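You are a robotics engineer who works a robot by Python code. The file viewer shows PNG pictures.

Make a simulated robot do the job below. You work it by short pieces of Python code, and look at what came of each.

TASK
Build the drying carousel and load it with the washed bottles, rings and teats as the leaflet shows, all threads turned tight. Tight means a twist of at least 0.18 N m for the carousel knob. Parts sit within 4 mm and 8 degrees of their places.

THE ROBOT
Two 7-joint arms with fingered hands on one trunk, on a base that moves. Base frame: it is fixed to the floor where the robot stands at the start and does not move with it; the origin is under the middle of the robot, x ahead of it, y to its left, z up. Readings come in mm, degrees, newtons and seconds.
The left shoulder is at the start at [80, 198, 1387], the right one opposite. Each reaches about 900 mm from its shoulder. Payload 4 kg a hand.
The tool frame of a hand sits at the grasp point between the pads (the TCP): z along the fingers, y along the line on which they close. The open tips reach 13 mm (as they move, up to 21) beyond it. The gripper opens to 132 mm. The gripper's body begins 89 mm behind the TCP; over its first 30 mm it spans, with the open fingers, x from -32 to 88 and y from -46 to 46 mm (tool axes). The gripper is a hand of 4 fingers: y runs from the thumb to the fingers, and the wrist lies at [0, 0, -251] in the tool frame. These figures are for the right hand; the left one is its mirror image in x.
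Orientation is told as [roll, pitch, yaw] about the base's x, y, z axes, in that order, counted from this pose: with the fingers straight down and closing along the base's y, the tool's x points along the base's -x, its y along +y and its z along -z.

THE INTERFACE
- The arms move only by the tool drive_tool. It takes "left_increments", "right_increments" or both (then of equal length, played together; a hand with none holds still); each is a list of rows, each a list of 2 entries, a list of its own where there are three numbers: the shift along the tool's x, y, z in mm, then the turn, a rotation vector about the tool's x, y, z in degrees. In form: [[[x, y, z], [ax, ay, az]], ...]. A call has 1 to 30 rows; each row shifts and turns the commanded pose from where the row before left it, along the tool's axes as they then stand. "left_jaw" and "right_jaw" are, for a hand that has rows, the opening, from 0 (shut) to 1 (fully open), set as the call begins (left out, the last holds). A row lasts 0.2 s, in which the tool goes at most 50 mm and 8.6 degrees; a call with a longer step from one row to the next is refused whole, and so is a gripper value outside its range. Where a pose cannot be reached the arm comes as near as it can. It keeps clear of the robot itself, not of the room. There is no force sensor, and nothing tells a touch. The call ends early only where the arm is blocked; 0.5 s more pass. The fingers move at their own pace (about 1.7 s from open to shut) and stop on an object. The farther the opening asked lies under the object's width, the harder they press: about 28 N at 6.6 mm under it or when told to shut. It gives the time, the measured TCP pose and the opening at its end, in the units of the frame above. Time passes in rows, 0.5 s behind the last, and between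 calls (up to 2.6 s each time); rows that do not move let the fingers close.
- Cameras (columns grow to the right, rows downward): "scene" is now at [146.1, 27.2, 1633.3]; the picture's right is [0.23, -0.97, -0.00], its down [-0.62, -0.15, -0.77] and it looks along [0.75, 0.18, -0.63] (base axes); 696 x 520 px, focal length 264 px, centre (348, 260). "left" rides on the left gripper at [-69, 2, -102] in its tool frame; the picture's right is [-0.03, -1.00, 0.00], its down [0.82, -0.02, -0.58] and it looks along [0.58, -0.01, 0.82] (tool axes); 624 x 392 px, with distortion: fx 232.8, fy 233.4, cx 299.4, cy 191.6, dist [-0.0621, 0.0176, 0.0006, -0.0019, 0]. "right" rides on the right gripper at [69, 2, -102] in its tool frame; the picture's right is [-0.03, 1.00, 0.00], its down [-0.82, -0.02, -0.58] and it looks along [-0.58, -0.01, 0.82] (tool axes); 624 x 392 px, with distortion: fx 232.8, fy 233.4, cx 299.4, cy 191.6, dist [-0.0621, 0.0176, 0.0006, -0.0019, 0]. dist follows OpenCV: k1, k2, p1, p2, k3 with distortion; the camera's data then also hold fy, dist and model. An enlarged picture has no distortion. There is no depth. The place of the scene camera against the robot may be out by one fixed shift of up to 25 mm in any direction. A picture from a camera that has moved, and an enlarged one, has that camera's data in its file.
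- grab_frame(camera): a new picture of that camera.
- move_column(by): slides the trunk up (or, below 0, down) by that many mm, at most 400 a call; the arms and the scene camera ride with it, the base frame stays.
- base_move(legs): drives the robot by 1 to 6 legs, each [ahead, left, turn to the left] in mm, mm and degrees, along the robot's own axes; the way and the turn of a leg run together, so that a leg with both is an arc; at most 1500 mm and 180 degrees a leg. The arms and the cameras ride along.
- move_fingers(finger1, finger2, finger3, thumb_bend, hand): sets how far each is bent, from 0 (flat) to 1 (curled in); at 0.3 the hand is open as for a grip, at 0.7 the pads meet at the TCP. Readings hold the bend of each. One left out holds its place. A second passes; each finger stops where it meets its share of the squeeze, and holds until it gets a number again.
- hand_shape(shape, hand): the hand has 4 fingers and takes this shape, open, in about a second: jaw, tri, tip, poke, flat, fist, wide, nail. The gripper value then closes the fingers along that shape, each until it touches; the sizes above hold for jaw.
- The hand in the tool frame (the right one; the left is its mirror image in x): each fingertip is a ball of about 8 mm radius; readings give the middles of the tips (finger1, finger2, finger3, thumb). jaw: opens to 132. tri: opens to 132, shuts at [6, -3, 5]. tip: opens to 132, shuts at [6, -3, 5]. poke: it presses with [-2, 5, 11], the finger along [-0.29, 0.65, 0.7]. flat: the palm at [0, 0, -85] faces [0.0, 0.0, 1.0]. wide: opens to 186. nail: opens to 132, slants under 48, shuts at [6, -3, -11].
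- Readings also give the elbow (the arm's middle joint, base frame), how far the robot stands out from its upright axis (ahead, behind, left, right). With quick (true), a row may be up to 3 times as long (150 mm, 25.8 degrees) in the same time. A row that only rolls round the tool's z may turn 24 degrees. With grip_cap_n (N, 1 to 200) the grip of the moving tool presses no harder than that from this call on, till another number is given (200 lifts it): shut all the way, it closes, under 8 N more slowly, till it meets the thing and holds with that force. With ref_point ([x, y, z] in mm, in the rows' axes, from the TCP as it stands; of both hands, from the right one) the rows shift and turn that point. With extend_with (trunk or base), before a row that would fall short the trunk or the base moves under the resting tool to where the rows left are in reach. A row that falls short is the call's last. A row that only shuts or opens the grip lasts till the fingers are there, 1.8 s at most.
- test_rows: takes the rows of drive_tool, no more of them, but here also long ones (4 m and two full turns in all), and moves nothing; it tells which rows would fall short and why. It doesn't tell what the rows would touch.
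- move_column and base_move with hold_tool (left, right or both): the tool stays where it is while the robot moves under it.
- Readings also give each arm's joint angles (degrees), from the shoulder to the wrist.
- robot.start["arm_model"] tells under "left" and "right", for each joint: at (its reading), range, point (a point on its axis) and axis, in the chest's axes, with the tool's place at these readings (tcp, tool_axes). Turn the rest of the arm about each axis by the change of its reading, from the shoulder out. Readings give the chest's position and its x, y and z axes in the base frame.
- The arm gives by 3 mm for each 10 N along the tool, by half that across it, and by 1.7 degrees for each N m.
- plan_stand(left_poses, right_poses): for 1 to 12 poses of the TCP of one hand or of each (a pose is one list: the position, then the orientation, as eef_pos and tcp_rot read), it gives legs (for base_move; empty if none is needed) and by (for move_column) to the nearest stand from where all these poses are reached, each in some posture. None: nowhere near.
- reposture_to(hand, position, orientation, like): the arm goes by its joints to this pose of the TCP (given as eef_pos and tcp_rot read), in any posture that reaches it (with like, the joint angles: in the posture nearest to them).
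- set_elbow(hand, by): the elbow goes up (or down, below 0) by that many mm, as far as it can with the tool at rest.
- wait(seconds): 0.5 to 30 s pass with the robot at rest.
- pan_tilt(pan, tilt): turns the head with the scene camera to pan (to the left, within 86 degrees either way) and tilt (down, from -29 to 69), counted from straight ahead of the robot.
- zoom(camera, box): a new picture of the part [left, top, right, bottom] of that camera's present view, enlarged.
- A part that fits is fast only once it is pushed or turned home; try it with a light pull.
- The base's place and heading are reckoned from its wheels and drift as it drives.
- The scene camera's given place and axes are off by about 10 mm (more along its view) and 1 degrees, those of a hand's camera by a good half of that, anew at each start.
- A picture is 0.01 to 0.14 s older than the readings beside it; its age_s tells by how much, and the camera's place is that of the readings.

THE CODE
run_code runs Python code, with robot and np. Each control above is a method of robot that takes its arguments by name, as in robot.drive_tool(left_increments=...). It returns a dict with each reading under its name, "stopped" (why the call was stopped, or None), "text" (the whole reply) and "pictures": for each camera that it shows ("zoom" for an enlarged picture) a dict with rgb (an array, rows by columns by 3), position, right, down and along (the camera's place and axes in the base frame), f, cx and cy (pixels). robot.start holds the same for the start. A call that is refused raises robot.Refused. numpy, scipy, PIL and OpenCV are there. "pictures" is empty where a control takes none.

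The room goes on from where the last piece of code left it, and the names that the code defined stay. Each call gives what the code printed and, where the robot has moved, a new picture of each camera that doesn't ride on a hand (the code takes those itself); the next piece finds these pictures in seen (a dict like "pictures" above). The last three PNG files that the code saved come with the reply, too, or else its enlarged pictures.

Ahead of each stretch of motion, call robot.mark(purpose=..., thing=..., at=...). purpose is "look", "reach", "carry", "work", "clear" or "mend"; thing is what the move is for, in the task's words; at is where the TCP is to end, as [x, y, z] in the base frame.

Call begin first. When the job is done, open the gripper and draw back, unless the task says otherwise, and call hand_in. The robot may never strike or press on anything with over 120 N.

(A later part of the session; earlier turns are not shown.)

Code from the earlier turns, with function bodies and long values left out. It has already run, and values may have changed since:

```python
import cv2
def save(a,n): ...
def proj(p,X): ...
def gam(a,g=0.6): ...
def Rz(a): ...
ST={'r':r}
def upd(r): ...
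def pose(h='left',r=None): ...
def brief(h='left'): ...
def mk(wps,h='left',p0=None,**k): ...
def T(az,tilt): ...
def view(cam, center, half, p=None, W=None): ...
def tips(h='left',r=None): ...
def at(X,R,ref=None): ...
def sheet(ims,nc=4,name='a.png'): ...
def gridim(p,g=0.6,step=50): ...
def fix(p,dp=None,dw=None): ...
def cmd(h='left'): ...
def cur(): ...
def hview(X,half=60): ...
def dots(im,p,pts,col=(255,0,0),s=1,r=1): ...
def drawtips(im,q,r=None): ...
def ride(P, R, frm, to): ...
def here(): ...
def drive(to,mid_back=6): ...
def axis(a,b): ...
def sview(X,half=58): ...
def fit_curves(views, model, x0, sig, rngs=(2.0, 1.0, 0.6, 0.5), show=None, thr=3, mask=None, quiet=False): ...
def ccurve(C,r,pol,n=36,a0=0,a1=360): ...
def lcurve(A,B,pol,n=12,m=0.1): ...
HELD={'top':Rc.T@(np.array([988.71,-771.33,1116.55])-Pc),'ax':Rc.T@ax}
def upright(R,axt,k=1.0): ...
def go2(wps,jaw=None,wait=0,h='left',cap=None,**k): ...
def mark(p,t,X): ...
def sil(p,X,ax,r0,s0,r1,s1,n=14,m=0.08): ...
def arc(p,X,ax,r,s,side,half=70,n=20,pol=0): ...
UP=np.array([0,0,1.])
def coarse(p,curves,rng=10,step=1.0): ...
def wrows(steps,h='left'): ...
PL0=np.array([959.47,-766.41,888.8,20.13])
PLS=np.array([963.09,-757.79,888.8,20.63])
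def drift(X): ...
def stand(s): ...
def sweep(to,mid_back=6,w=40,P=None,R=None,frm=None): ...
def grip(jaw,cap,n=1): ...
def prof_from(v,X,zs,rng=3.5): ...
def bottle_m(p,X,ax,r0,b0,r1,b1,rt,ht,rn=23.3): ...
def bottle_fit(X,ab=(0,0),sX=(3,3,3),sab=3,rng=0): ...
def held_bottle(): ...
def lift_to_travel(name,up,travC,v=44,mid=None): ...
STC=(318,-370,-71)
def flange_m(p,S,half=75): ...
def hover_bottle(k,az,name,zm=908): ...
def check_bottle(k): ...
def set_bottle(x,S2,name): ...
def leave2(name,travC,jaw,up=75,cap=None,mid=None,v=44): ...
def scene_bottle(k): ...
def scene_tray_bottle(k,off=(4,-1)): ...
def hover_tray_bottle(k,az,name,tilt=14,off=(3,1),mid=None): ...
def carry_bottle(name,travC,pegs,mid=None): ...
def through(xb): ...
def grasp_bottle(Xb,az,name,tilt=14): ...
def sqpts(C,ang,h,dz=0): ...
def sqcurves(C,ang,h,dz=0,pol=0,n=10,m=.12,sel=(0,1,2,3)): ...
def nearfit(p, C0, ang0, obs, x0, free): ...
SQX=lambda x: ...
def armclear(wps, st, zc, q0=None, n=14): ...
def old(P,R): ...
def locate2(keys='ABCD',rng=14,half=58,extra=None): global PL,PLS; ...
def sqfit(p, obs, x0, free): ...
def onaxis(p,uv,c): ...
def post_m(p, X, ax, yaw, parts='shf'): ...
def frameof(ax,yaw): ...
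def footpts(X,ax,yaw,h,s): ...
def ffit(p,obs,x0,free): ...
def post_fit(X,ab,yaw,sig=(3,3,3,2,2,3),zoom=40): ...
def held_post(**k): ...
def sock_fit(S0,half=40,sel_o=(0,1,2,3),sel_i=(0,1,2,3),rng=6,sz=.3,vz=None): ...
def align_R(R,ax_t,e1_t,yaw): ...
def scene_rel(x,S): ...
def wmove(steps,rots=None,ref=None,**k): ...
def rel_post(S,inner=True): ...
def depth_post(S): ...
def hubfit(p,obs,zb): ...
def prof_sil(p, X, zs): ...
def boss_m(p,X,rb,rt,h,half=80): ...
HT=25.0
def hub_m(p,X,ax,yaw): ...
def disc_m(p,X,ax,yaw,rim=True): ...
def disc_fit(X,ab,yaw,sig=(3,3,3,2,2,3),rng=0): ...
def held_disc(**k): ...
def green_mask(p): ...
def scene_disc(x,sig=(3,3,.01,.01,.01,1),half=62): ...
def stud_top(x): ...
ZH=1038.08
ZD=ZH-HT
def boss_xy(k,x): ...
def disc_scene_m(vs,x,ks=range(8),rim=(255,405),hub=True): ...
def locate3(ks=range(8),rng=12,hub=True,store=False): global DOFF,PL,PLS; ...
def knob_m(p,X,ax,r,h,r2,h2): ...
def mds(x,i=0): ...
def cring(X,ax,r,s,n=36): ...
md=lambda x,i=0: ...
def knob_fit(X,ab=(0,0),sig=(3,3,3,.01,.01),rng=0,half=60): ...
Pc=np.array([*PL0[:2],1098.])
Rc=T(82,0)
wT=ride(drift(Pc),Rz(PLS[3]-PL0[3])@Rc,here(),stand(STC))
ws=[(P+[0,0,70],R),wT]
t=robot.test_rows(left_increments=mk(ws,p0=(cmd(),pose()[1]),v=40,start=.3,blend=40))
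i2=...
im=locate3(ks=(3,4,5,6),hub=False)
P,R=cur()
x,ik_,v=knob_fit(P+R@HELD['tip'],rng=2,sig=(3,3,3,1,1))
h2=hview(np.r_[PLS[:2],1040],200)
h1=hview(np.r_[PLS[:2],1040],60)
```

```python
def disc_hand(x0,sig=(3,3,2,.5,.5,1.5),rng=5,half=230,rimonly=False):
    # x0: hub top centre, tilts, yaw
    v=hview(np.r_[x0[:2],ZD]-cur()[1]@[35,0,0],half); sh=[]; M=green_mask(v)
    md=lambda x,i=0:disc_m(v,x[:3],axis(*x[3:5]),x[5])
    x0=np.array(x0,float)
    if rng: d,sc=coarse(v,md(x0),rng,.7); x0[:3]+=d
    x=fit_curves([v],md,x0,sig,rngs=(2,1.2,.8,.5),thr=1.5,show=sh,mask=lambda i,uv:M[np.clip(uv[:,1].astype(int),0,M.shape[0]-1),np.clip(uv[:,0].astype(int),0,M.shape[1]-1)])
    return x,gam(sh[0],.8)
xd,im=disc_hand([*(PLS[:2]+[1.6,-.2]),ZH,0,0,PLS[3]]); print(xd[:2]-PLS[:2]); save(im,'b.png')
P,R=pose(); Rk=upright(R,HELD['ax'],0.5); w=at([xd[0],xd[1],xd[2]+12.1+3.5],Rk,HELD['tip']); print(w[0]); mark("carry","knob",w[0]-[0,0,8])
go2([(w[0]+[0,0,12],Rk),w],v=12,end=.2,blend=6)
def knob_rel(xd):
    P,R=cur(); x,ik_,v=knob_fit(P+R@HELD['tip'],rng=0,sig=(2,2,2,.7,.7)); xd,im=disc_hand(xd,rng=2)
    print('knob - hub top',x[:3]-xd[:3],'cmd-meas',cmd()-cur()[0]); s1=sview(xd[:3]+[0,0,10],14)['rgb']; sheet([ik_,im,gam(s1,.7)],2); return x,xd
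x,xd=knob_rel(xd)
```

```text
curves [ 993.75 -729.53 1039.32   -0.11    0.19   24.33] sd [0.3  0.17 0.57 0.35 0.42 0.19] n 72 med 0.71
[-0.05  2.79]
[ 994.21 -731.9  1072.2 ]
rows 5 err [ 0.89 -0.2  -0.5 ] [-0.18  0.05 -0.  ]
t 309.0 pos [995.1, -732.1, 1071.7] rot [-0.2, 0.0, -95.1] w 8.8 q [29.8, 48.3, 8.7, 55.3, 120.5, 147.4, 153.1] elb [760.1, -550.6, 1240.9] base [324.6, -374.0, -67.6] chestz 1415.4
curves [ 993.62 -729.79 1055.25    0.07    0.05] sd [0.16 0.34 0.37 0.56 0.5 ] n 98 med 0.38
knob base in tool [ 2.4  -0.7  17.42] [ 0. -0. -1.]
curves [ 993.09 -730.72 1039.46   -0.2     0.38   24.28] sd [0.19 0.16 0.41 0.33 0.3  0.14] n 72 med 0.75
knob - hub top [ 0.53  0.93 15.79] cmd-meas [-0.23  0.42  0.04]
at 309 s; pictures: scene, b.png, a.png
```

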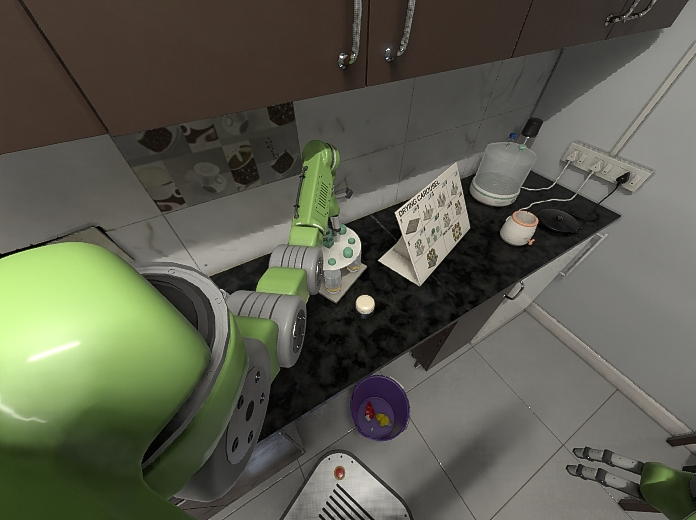

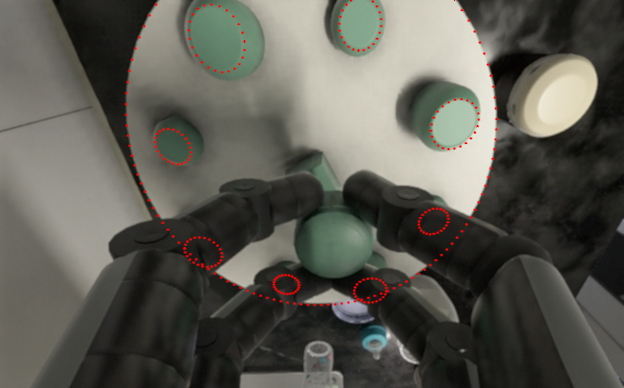

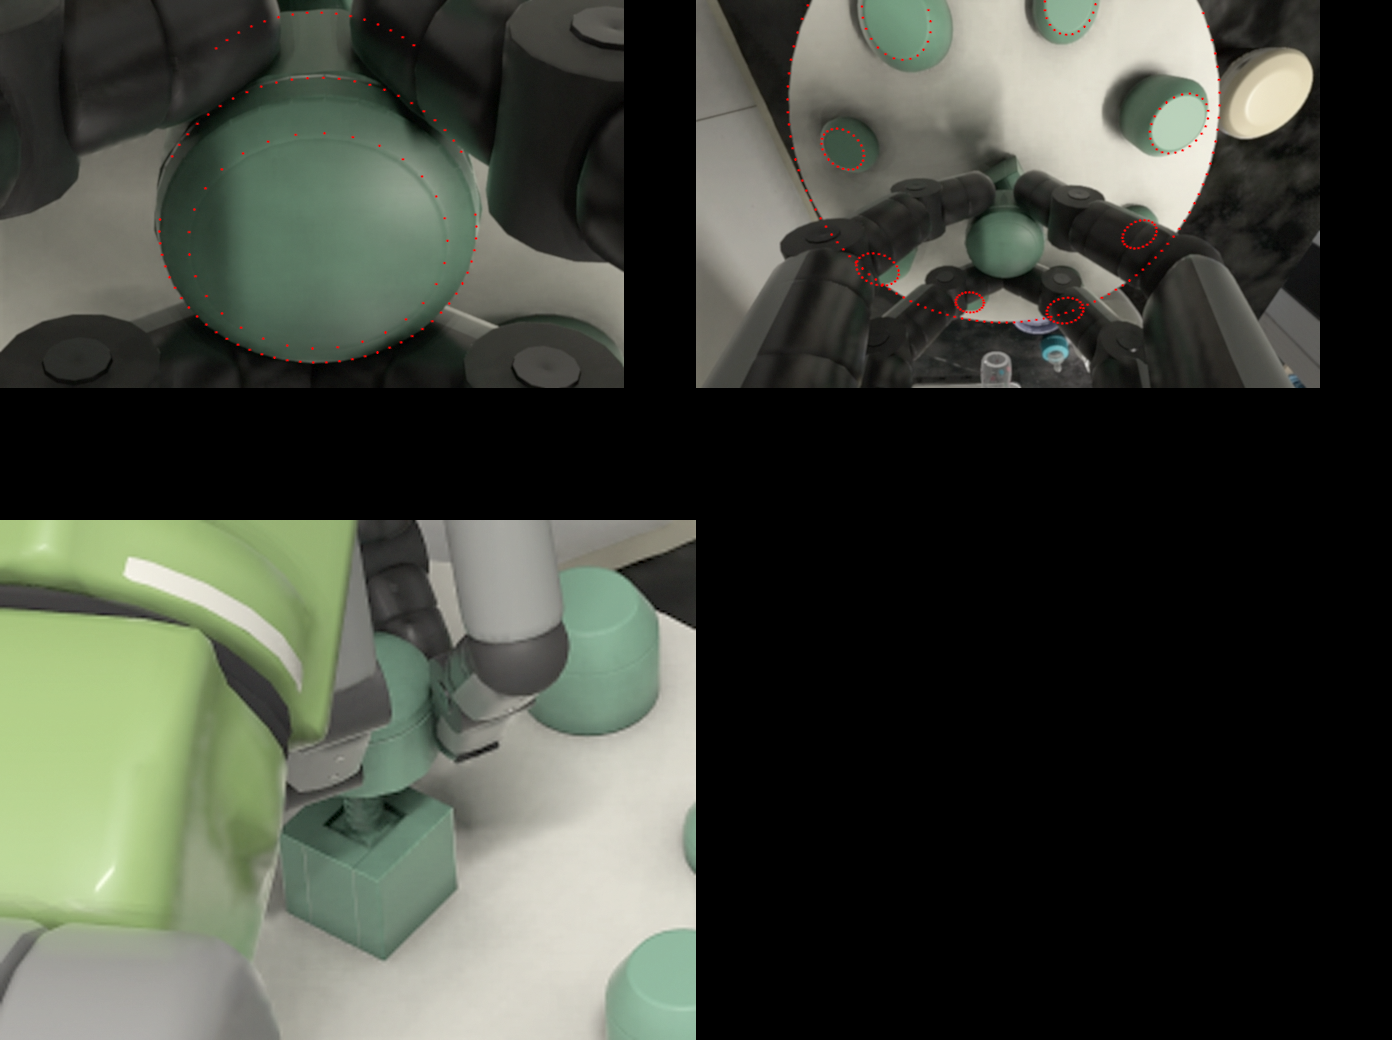

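```python
def knob_scene(x,xd,a0=235,a1=300):
    vs=sview(xd[:3]+[0,0,8],14); sh=[]
    def mh(d,i=0):
        c=sqpts(xd[:3]+d,xd[5],12.93); b=sqpts(xd[:3]+d-[0,0,HT],xd[5],12.93)
        return [lcurve(c[2],c[3],0,14),lcurve(c[3],c[0],0,14),lcurve(b[2],b[3],0,14),lcurve(b[3],b[0],0,14),lcurve(b[2],c[2],0,10),lcurve(b[0],c[0],0,10)]
    d,sc=coarse(vs,mh(np.zeros(3)),6,.4); dh=fit_curves([vs],mh,d,[3,3,.01],rngs=(1,.6,.4),thr=.8,show=sh,quiet=True)
    def mk_(d,i=0):
        X=x[:3]+d; return [ccurve(X,16.1,0,24,a0-70,a1-50),ccurve(X+[0,0,15.1],16.1,0,14,190,245)]+sil(vs,X,UP,16.1,0,16.1,15,10)[:2]
    M=green_mask(vs); g=vs['rgb'].astype(float)
    d,sc=coarse(vs,mk_(dh)[:2],2.5,.3); dk=fit_curves([vs],lambda d,i:mk_(d)[:2]+[c for c in mk_(d)[2:] if proj(vs,c[0])[:,0].mean()>proj(vs,x[:3])[0]],dh+d,[3,3,3],rngs=(.8,.5,.3),thr=.8,show=sh)
    print('knob-hub by scene',x[:3]+dk-xd[:3]-dh); im=sh[1]
    for pts,_,_ in mh(dh): dots(im,vs,pts,(0,0,255),r=.7)
    return cv2.resize(im[90:460,220:540],None,fx=2.2,fy=2.2,interpolation=cv2.INTER_CUBIC)
save(knob_scene(x,xd),'a.png')
```

```text
curves [ 0.72 -4.8   0.69] sd [1.93 0.99 2.04] n 51 med 0.77
knob-hub by scene [ 3.75 -2.01 16.48]
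at 309 s; pictures: a.png
```

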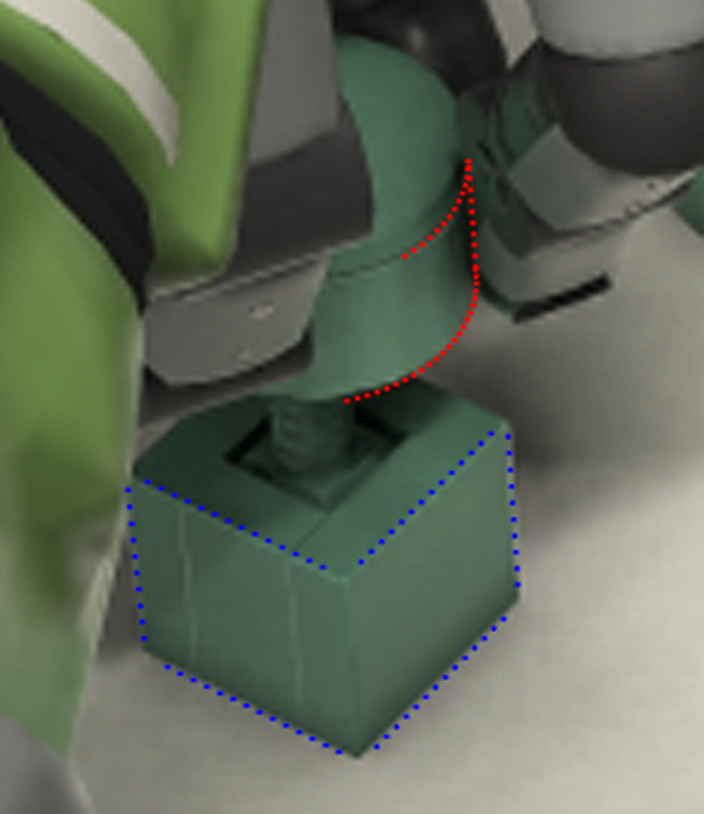

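```python
def hub_corner(xd):
    v=hview(xd[:3]-cur()[1]@[12,0,0]-[0,0,5],40); cam=v['position']; sh=[]
    def md(d,i=0):
        c=sqpts(xd[:3]+d,xd[5],12.93); b=sqpts(xd[:3]+d-[0,0,HT],xd[5],12.93); k=int(np.argmin(np.linalg.norm(c-cam,axis=1))); o=[lcurve(b[k],c[k],0,10)]
        for j in ((k+1)%4,(k-1)%4): o+=[lcurve(b[k],b[j],0,16,.04),lcurve(c[k],c[j],0,16,.04)]
        return o
    M=green_mask(v); d,sc=coarse(v,md(np.zeros(3)),2,.25)
    d=fit_curves([v],md,d,[2,2,2],rngs=(.8,.5,.3),thr=.8,show=sh,mask=lambda i,uv:M[np.clip(uv[:,1].astype(int),0,M.shape[0]-1),np.clip(uv[:,0].astype(int),0,M.shape[1]-1)]); return xd[:3]+d,gam(sh[0],.6)
Xh,im=hub_corner(xd); print(Xh,x[:3]-Xh); save(im,'a.png')
```

```text
curves [-0.21 -0.41 -0.27] sd [0.12 0.63 1.82] n 29 med 0.32
[ 992.87 -731.13 1039.19] [ 0.75  1.34 16.06]
at 309 s; pictures: a.png
```

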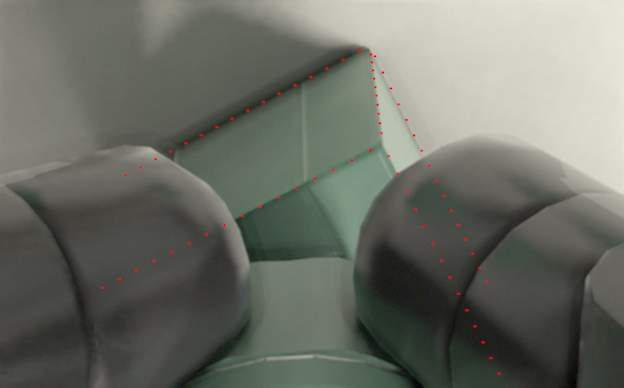

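```python
wmove([[-.5,.3,-4],[0,0,-4],[0,0,-3]]); x,xd=knob_rel(xd); Xh,im=hub_corner(xd); print(x[:3]-Xh,ST['r']['left_fingertips'])
```

```text
t 309.9 pos [994.3, -732.8, 1062.3] rot [-0.2, 0.0, -95.0] w 8.7 q [29.8, 48.1, 7.3, 55.8, 122.4, 145.0, 155.1] elb [759.4, -547.1, 1238.7] base [324.6, -374.0, -67.5] chestz 1415.4
curves [ 994.48 -729.92 1044.31    0.07    0.1 ] sd [0.16 0.35 0.38 0.57 0.52] n 99 med 0.46
knob base in tool [ 2.37 -0.69 17.34] [ 0. -0. -1.]
curves [ 994.68 -731.35 1039.15   -0.26    0.7    24.41] sd [0.22 0.15 0.29 0.23 0.29 0.14] n 76 med 0.72
knob - hub top [-0.21  1.43  5.16] cmd-meas [-0.78  1.06 -0.75]
curves [-0.17 -0.44  0.02] sd [0.19 0.7  1.88] n 14 med 0.09
[-0.04  1.87  5.14] [[-18.0, 11.0, 4.4], [17.4, 4.1, 1.8], [17.2, -4.6, 2.1], [-20.6, -10.7, 4.6]]
at 310 s; pictures: scene, a.png
```

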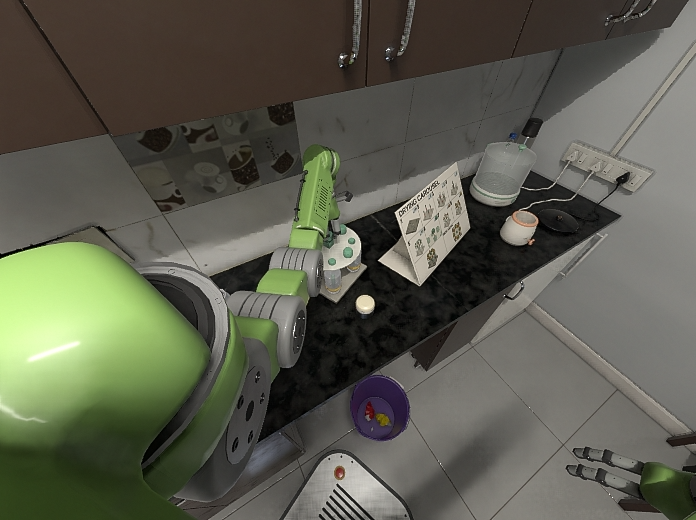

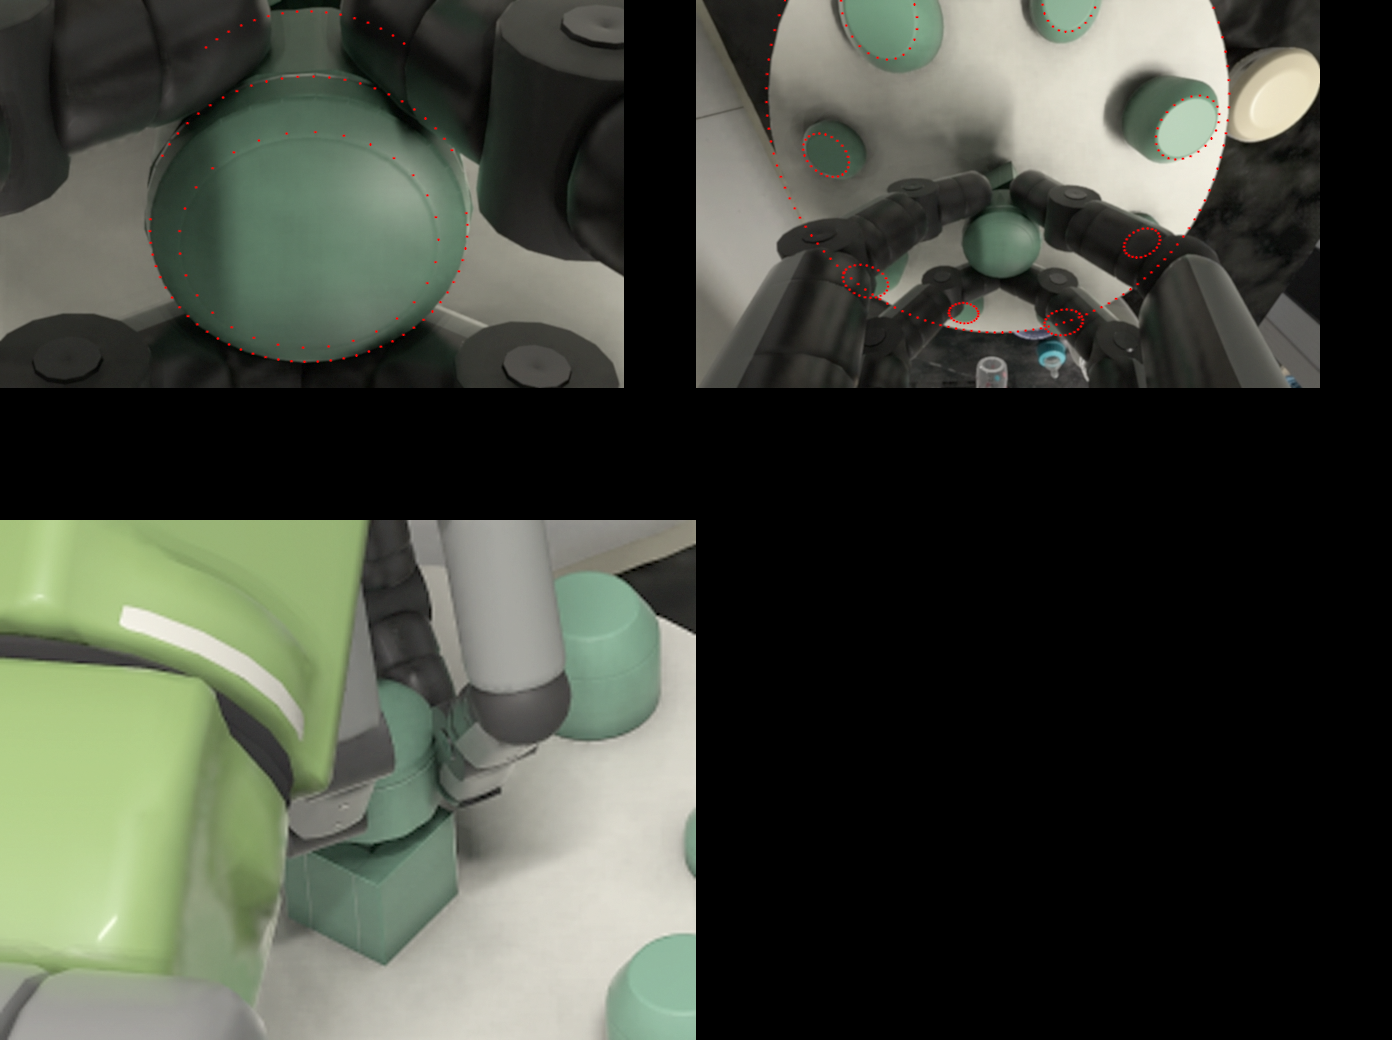

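```python
wmove([[.3,-.5,-2],[0,0,-1.5]]); x,xd=knob_rel(xd); print(ST['r']['left_fingertips'])
```

```text
t 310.9 pos [995.1, -731.4, 1055.2] rot [-0.2, 0.0, -95.1] w 9.3 q [29.7, 48.0, 6.7, 56.0, 123.2, 143.9, 155.9] elb [757.6, -545.7, 1233.8] base [324.6, -374.0, -67.5] chestz 1415.4
curves [ 994.52 -729.02 1039.5     0.08    0.18] sd [0.16 0.34 0.37 0.56 0.5 ] n 94 med 0.38
knob base in tool [ 2.41 -0.61 17.28] [ 0.01 -0.   -1.  ]
curves [ 994.45 -730.8  1038.86   -0.24    0.52   24.31] sd [0.18 0.13 0.24 0.2  0.22 0.11] n 88 med 0.59
knob - hub top [0.08 1.78 0.64] cmd-meas [-0.48 -1.39  1.06]
[[-18.0, 11.0, 4.4], [18.4, 4.1, 3.3], [18.4, -5.2, 3.0], [-19.4, -10.0, 3.5]]
at 311 s; pictures: scene, a.png
```

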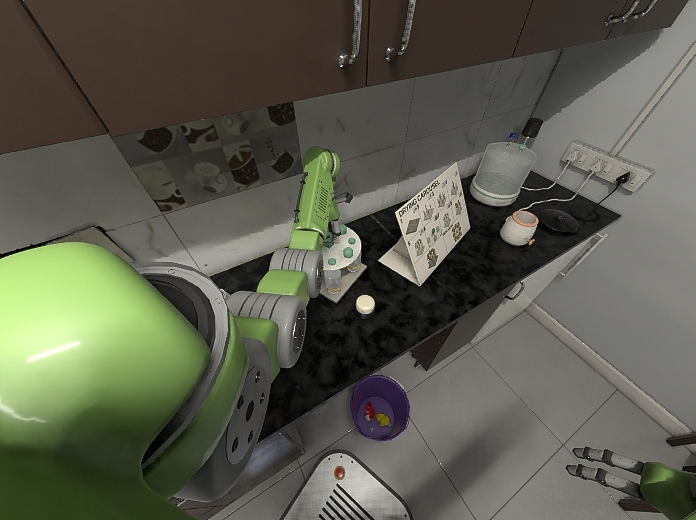

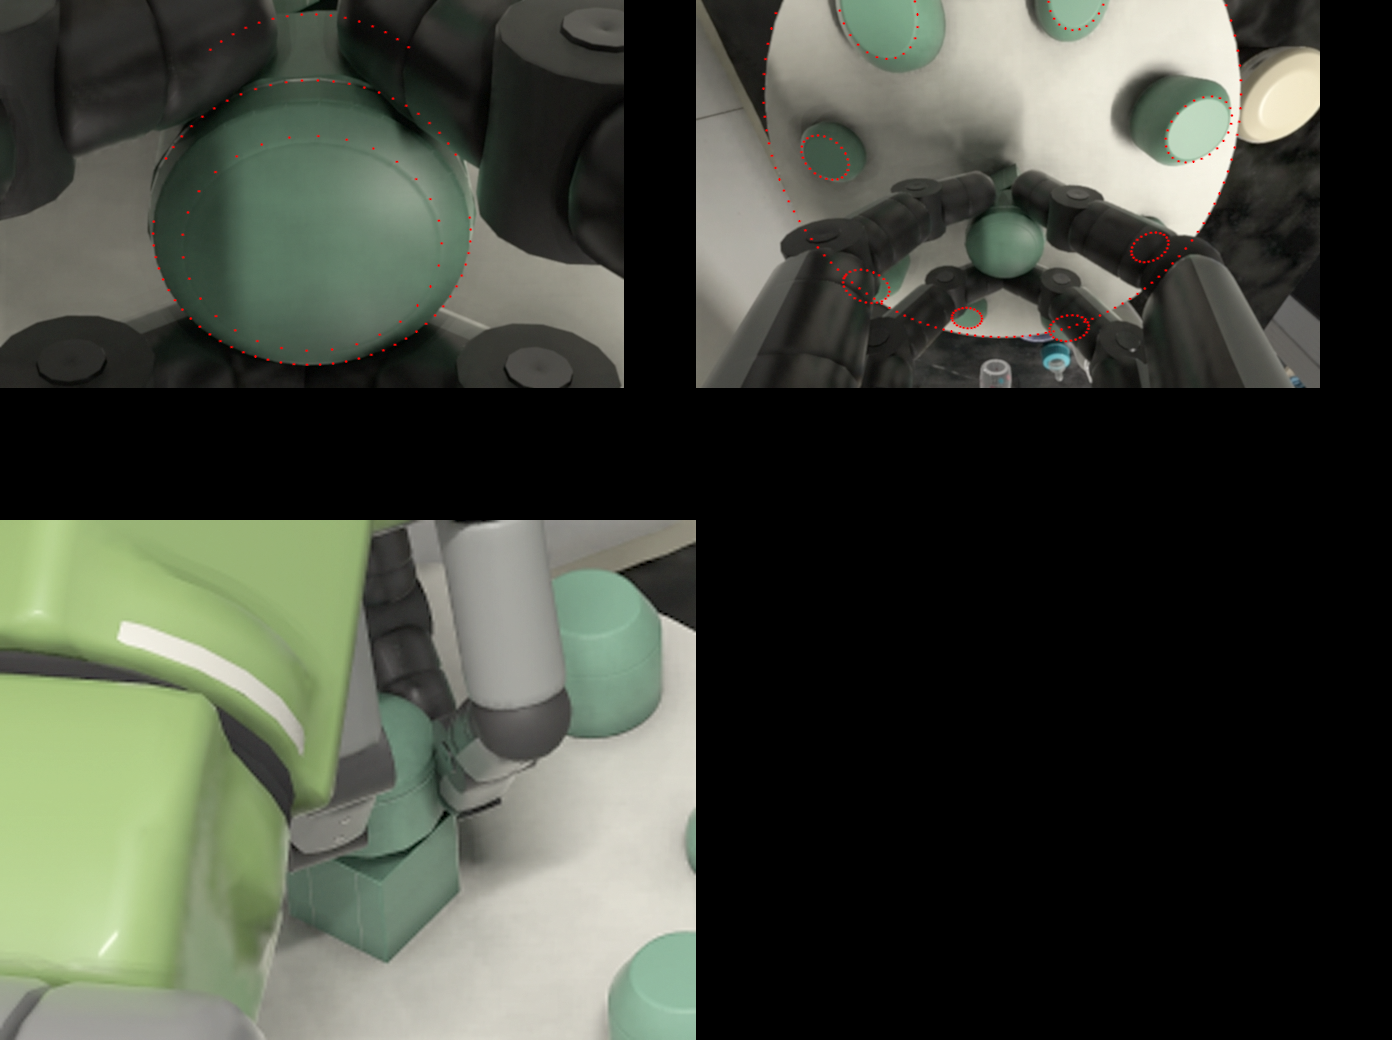

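```python
wmove([[0,.3,-2],[0,0,-1.5]]); x,xd=knob_rel(xd); print(ST['r']['left_fingertips'])
```

```text
t 311.5 pos [994.3, -730.2, 1055.4] rot [-0.1, 0.0, -95.0] w 9.4 q [29.7, 48.1, 6.4, 56.0, 123.7, 143.1, 156.5] elb [757.6, -545.7, 1233.8] base [324.6, -374.0, -67.5] chestz 1415.5
curves [ 994.01 -728.32 1038.35    0.17    0.23] sd [0.16 0.34 0.37 0.56 0.51] n 97 med 0.45
knob base in tool [ 2.32 -0.59 16.85] [ 0.  0. -1.]
curves [ 993.88 -730.41 1038.69   -0.29    0.62   24.51] sd [0.22 0.15 0.26 0.23 0.24 0.15] n 79 med 0.59
knob - hub top [ 0.13  2.09 -0.34] cmd-meas [-0.12 -1.76 -1.07]
[[-18.0, 11.0, 4.4], [17.9, 3.8, 1.6], [17.9, -3.8, 2.3], [-19.9, -9.7, 3.6]]
at 312 s; pictures: scene, a.png
```

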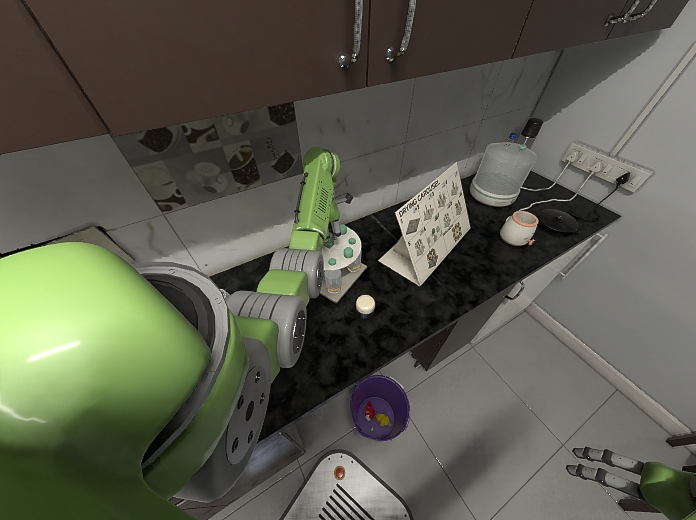

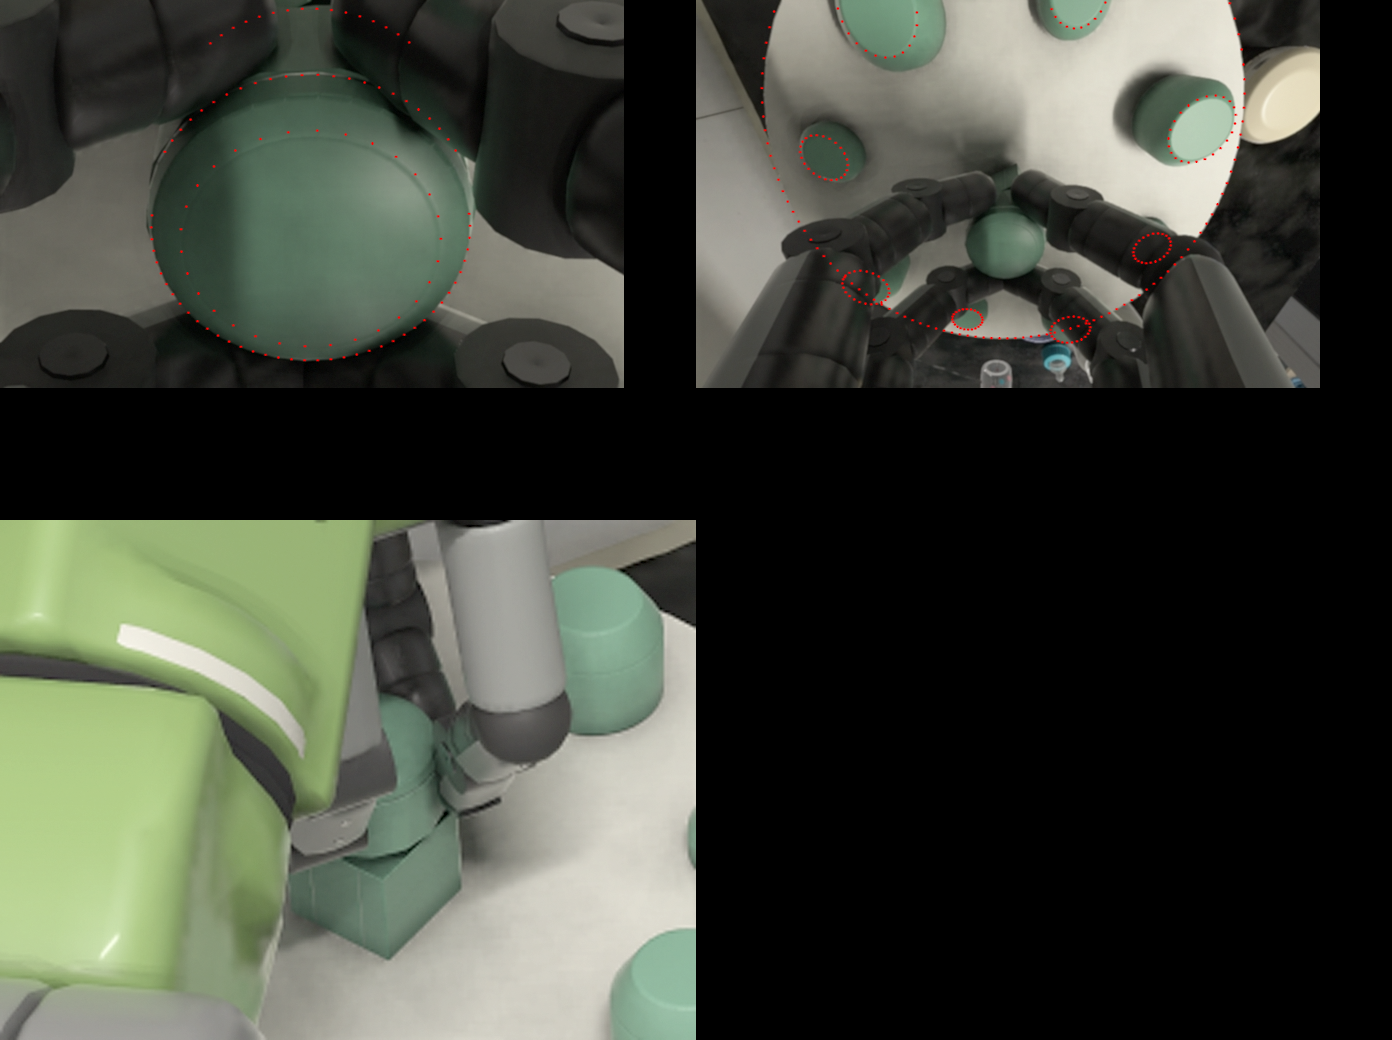

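```python
g0=x[2]-xd[2]; mark("work","knob",pose()[0]-[0,0,3])
def roll(degs,pre=None,**k):
    rows=(wrows([pre]) if pre is not None else [])+[[[0,0,0],[0,0,float(d)]] for d in degs]
    r=upd(robot.drive_tool(left_increments=rows,**k)); brief(); return r
def cmdyaw():
    t=robot.test_rows(left_increments=[[[0,0,0],[0,0,0]]]); return np.array(t['left fingertips at the last pose, as now bent (base frame)'])
roll([12,18,24,24,24,24,24,18],pre=[0,.6,-.8]); x,xd=knob_rel(xd); print('sunk',g0-(x[2]-xd[2]),ST['r']['left_fingertips'])
```

```text
t 313.8 pos [993.4, -732.8, 1054.5] rot [0.0, 0.2, 96.7] w 9.5 q [29.6, 39.8, 27.6, 39.3, 129.7, 135.2, -5.8] elb [750.6, -543.3, 1255.3] base [324.5, -374.0, -67.6] chestz 1415.6
curves [ 994.57 -735.18 1037.63   -0.09   -0.08] sd [0.17 0.31 0.36 0.58 0.51] n 77 med 0.3
knob base in tool [ 2.42 -0.81 16.83] [ 0.  0. -1.]
curves [ 993.7  -732.61 1039.59   -0.45    0.31   24.36] sd [0.21 0.15 0.29 0.24 0.29 0.14] n 79 med 0.79
knob - hub top [ 0.87 -2.56 -1.95] cmd-meas [ 1.03  0.92 -1.17]
sunk 1.613430130518509 [[-18.0, 11.0, 4.4], [17.3, 3.1, 1.9], [17.9, -3.8, 2.3], [-19.9, -9.7, 3.6]]
at 314 s; pictures: scene, a.png
```

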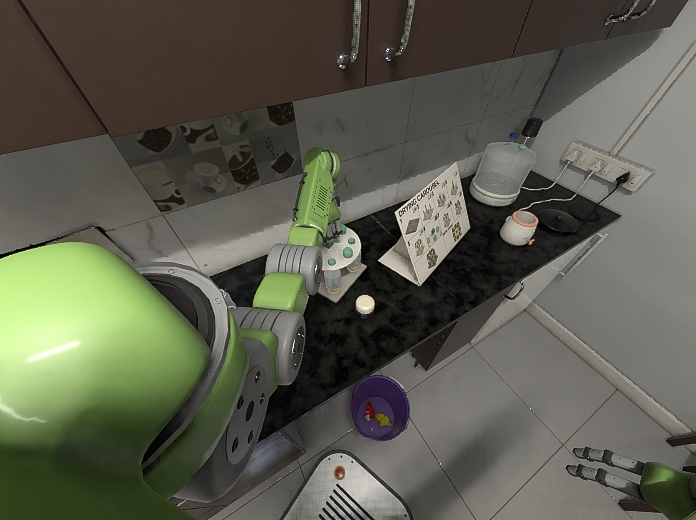

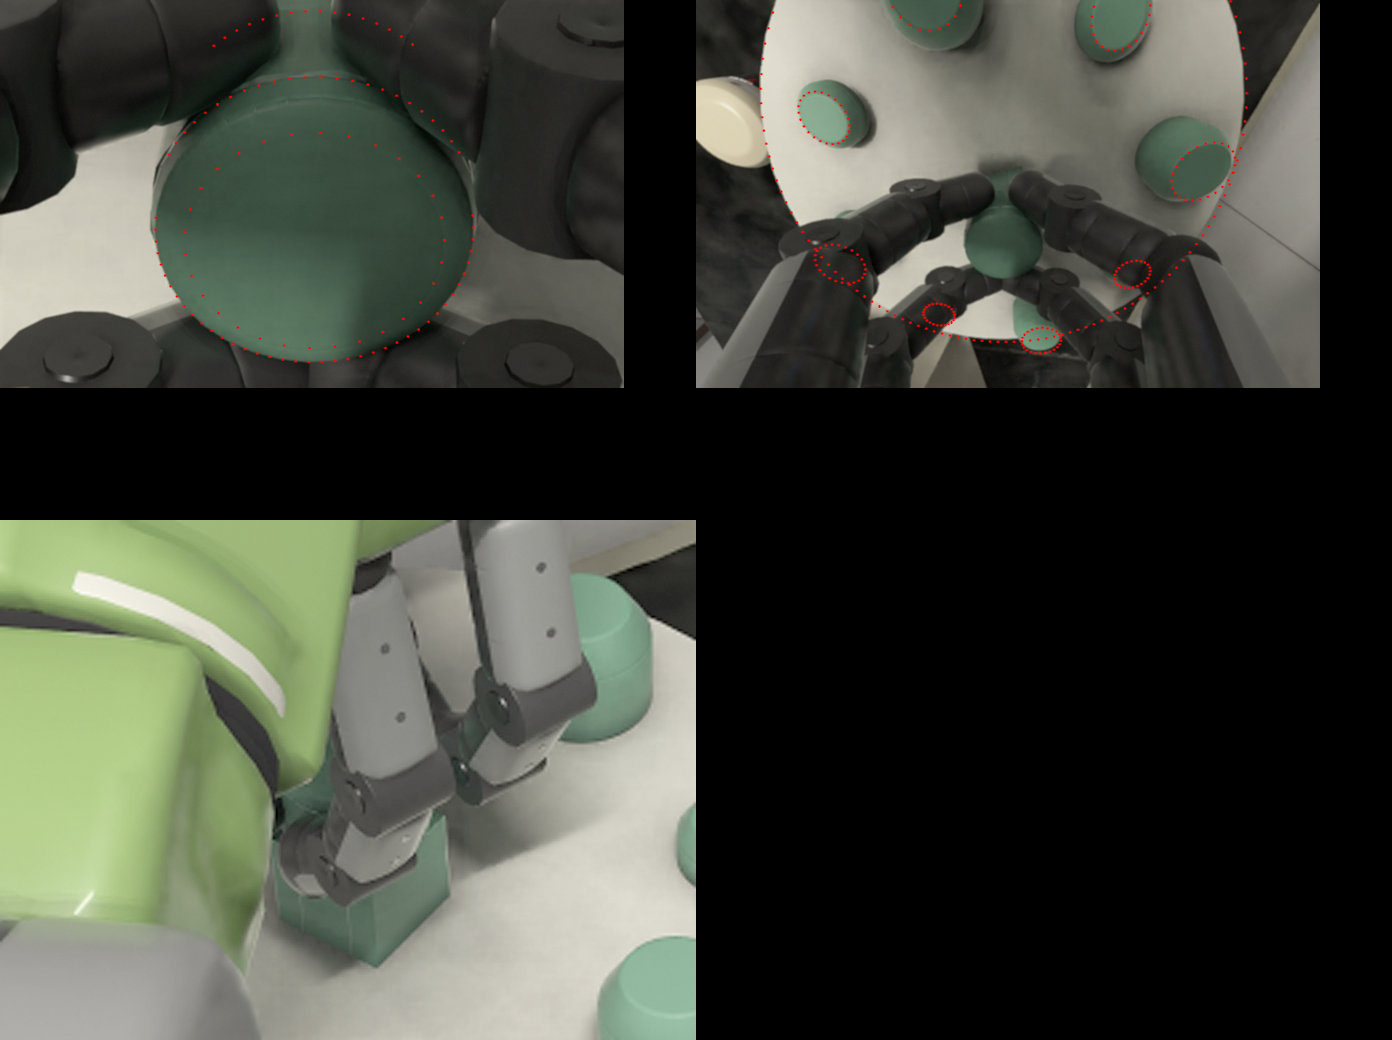

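```python
def gap(x,xd):
    u=cur()[1][:,0]; d=x[:3]-xd[:3]; g=d[2]+(d[:2]@u[:2])/0.58; print('gap',round(g,2),'side',round(float(np.cross(u[:2],d[:2])),2),'disc yaw',round(xd[5],2)); return g
gap(x,xd)
degs=[12,18,24,24,24,24,18,12]; t=robot.test_rows(left_increments=[[[0,0,0],[0,0,float(d)]] for d in degs]); print(t['text'][:80])
roll(degs); x,xd=knob_rel(xd); gap(x,xd); print(ST['r']['left_fingertips'])
```

```text
gap 2.61 side 0.56 disc yaw 24.36
every row is in reach
left fingertips at the last pose, as now bent (base frame)
t 315.8 pos [994.3, -730.9, 1054.4] rot [-0.1, 0.4, -59.3] w 9.5 q [29.7, 38.2, 44.8, 15.5, 137.6, 122.5, -153.8] elb [754.2, -543.7, 1295.6] base [324.6, -373.9, -67.5] chestz 1414.5
curves [ 991.69 -729.9  1038.48    0.07   -0.1 ] sd [0.21 0.24 0.33 0.55 0.51] n 90 med 0.45
knob base in tool [ 1.89 -0.77 16.25] [ 0.01 -0.   -1.  ]
curves [ 992.09 -731.26 1039.9    -0.4     0.53   24.43] sd [0.26 0.17 0.25 0.29 0.22 0.14] n 94 med 0.73
knob - hub top [-0.39  1.35 -1.43] cmd-meas [ 0.19 -0.7  -1.25]
gap 0.93 side -0.35 disc yaw 24.43
[[-18.0, 11.0, 4.4], [17.3, 3.1, 1.9], [17.9, -3.8, 2.3], [-19.9, -9.7, 3.6]]
at 316 s; pictures: scene, a.png
```

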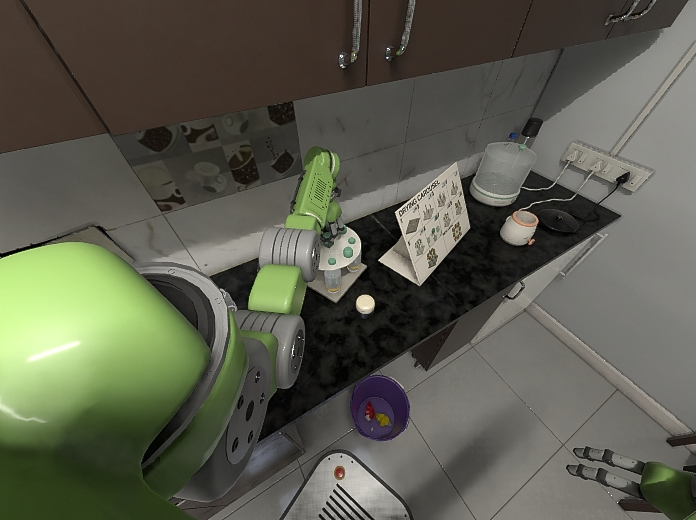

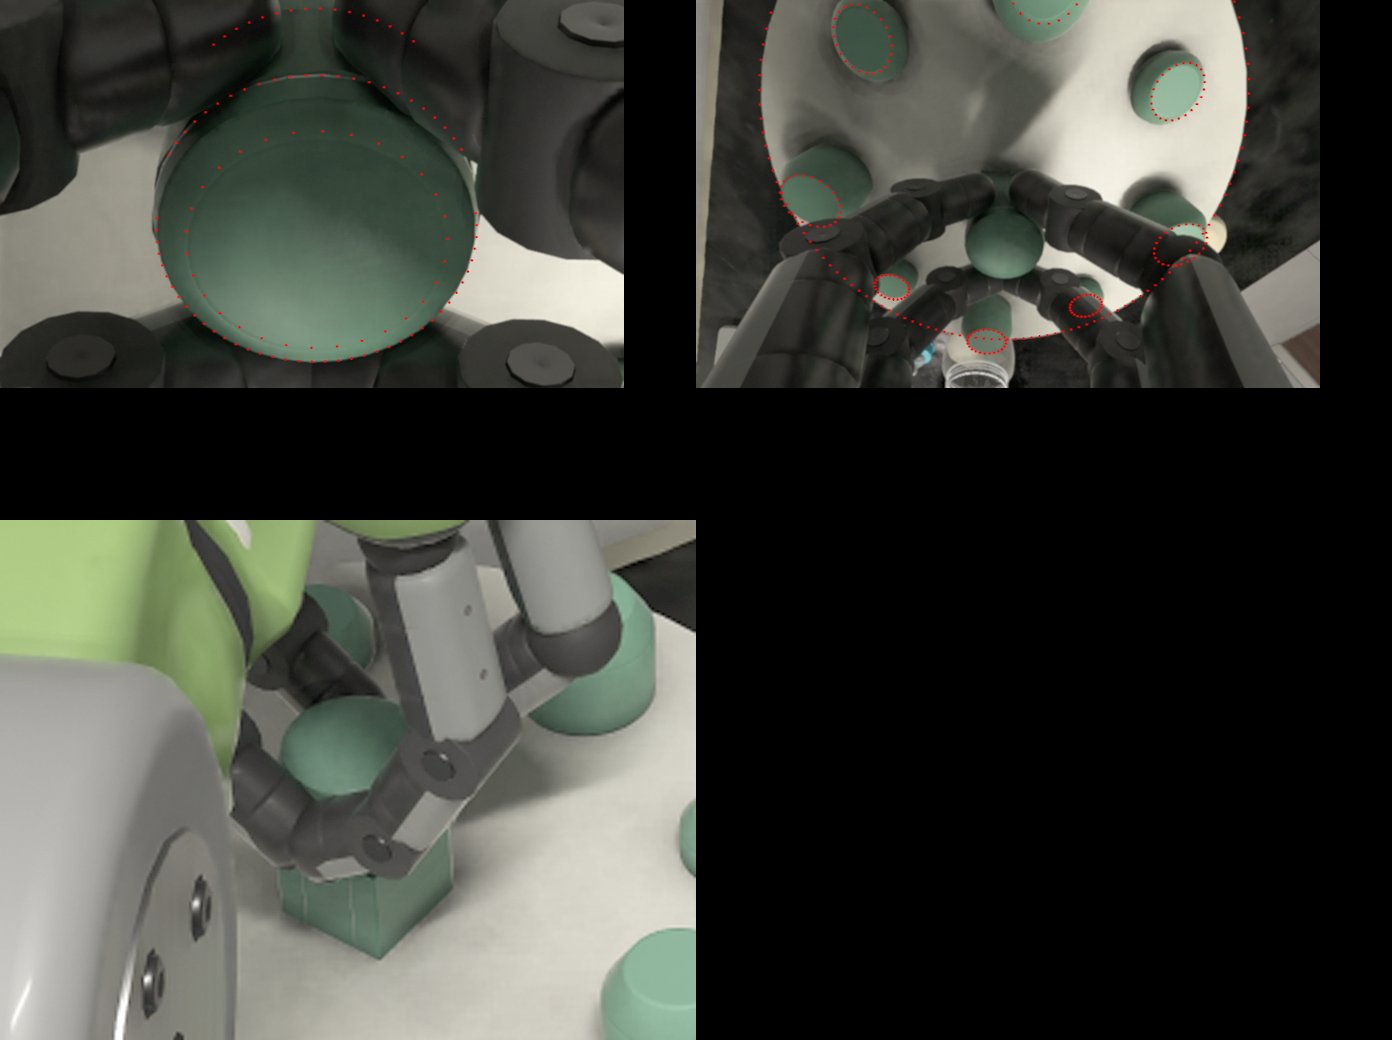

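```python
def knob_pic(half=56):
    P,R=cur(); b=fix(robot.grab_frame(camera='left')['pictures']['left']); return fix(view('left',(302,187),half))
KP=[knob_pic()]
rows=wrows([[0,0,.6]])+[[[0,0,0],[0,0,0]]]+[[[0,0,0],[0,0,-float(d)]] for d in [12,24,24,24,24,24,24,24,24,24,24,24,24,18,8]]
t=robot.test_rows(left_increments=rows); print(t['text'][:80])
r=upd(robot.drive_tool(left_increments=rows,left_jaw=.23)); brief()
def gap_scene(xd,r=15.9):
    vs=sview(xd[:3]+[0,0,8],14); sh=[]
    def mh(d,i=0):
        c=sqpts(xd[:3]+d,xd[5],12.93); b=sqpts(xd[:3]+d-[0,0,HT],xd[5],12.93)
        return [lcurve(b[2],b[3],0,14),lcurve(b[3],b[0],0,14),lcurve(b[2],c[2],0,10),lcurve(b[0],c[0],0,10),lcurve(c[3],b[3],0,10)]
    d,sc=coarse(vs,mh(np.zeros(3)),6,.4); dh=fit_curves([vs],mh,d,[3,3,.01],rngs=(1,.6,.4),thr=.8,quiet=True); im=gam(vs['rgb'],.7).copy()
    for pts,_,_ in mh(dh): dots(im,vs,pts,(0,0,255),r=.6)
    for g,col in ((0,(255,0,0)),(2,(255,255,0))):
        for hh in (0,15): dots(im,vs,ccurve(xd[:3]+dh+[0,0,g+hh],r,0,14,110,250)[0],col,r=.6)
    u,v=proj(vs,xd[:3]+dh); return cv2.resize(cv2.getRectSubPix(im,(260,300),(float(u),float(v))),None,fx=2.6,fy=2.6,interpolation=cv2.INTER_CUBIC)
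save(gap_scene(xd),'a.png'); KP.append(knob_pic()); sheet([gam(k['rgb'],.6) for k in KP],2,'b.png')
```

```text
every row is in reach
left fingertips at the last pose, as now bent (base frame)
t 320.3 pos [993.7, -731.0, 1053.3] rot [-0.4, 0.0, -92.9] w 30.3 q [29.8, 49.5, 3.1, 58.1, 122.9, 144.4, 157.6] elb [757.4, -544.9, 1230.9] base [324.6, -374.0, -67.6] chestz 1414.1
at 320 s; pictures: scene, a.png, b.png
```

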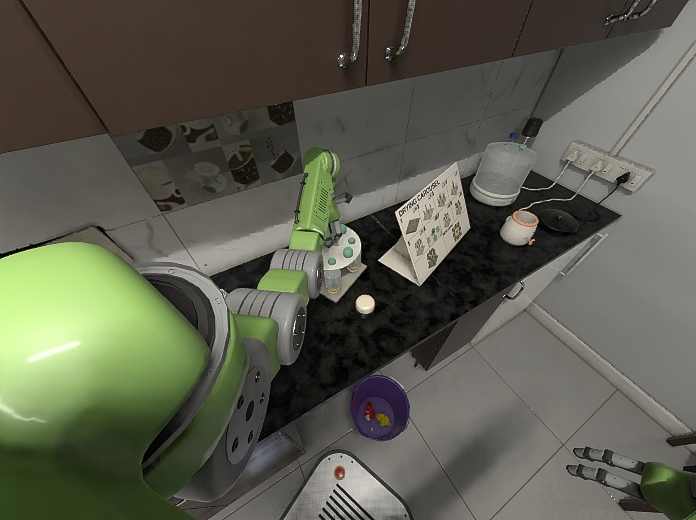

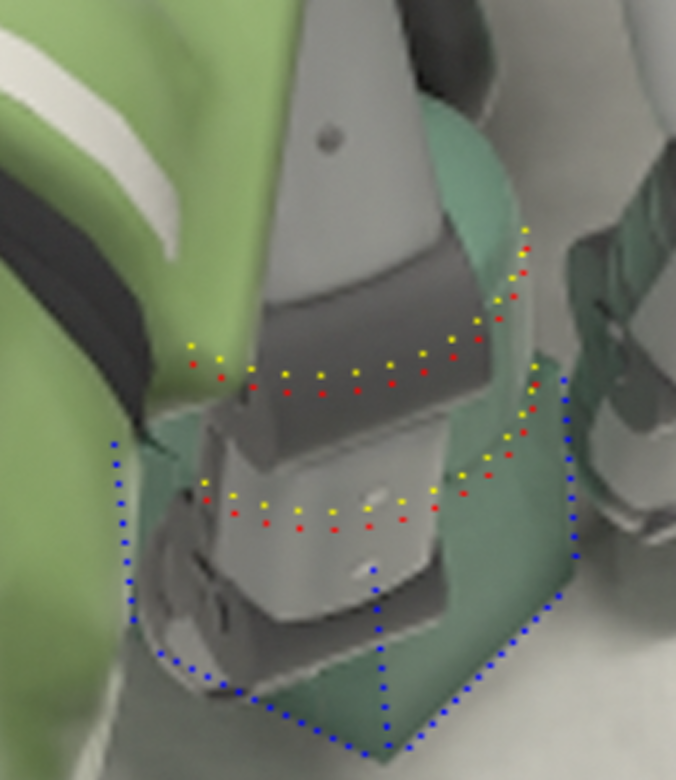

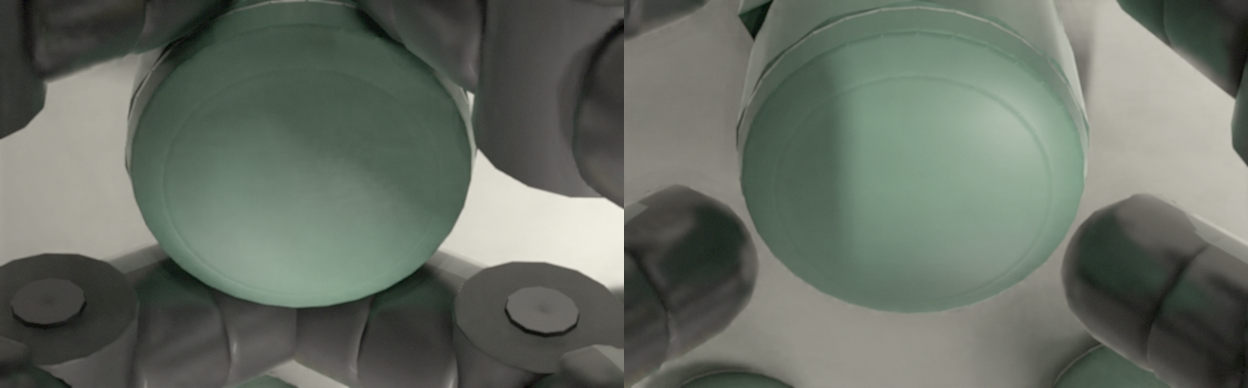

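```python
def gap_hand(xd,g0=2.,r=15.9):
    xd,_=disc_hand(xd,sig=(3,3,2,.15,.15,1.5),rng=2)
    v=hview(xd[:3]-cur()[1]@[10,0,0]+[0,0,0],48); cam=v['position']; sh=[]; M=green_mask(v); mask=lambda i,uv:M[np.clip(uv[:,1].astype(int),0,M.shape[0]-1),np.clip(uv[:,0].astype(int),0,M.shape[1]-1)]
    def mh(d,i=0):
        c=sqpts(xd[:3]+d,xd[5],12.93); b=sqpts(xd[:3]+d-[0,0,HT],xd[5],12.93); k=int(np.argmin(np.linalg.norm(c-cam,axis=1))); o=[lcurve(b[k],c[k],0,10)]
        for j in ((k+1)%4,(k-1)%4): o+=[lcurve(b[k],b[j],0,16,.04)]
        return o
    d,sc=coarse(v,mh(np.zeros(3)),1.5,.25); dh=fit_curves([v],mh,d,[2,2,.3],rngs=(.6,.4,.3),thr=.8,mask=mask,quiet=True); Xh=xd[:3]+dh
    mk_=lambda s,i=0:[arc(v,Xh+[0,0,s[0]],UP,r,0,-1,45,24),arc(v,Xh+[0,0,s[0]],UP,r,s[1],-1,55,24)]
    g=max((coarse(v,mk_([g,14.6]),0,1)[1],g) for g in np.arange(-2,5,.2))[1]
    s=fit_curves([v],mk_,[g,14.6],[2,2],rngs=(.5,.3),thr=.6,show=sh,mask=mask,quiet=True); im=gam(sh[0],.6).copy()
    for pts,_,_ in mh(dh): dots(im,v,pts,(0,0,255),r=.7)
    print('gap, body height',s,'hub in tool',v['R'].T@(Xh-v['P']),'disc yaw',xd[5]); return s,im,xd
s,im,xd=gap_hand(xd); save(im,'a.png'); print(cmd()-cur()[0])
```

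```text
curves [ 992.99 -731.58 1039.08   -0.38    0.54   24.3 ] sd [0.16 0.13 0.21 0.12 0.12 0.12] n 103 med 0.77
gap, body height [ 1.04 15.14] hub in tool [ 1.11 -0.08 14.54] disc yaw 24.295523466676176
[ 0.58 -0.06  0.76]
at 320 s; pictures: scene, a.png
```

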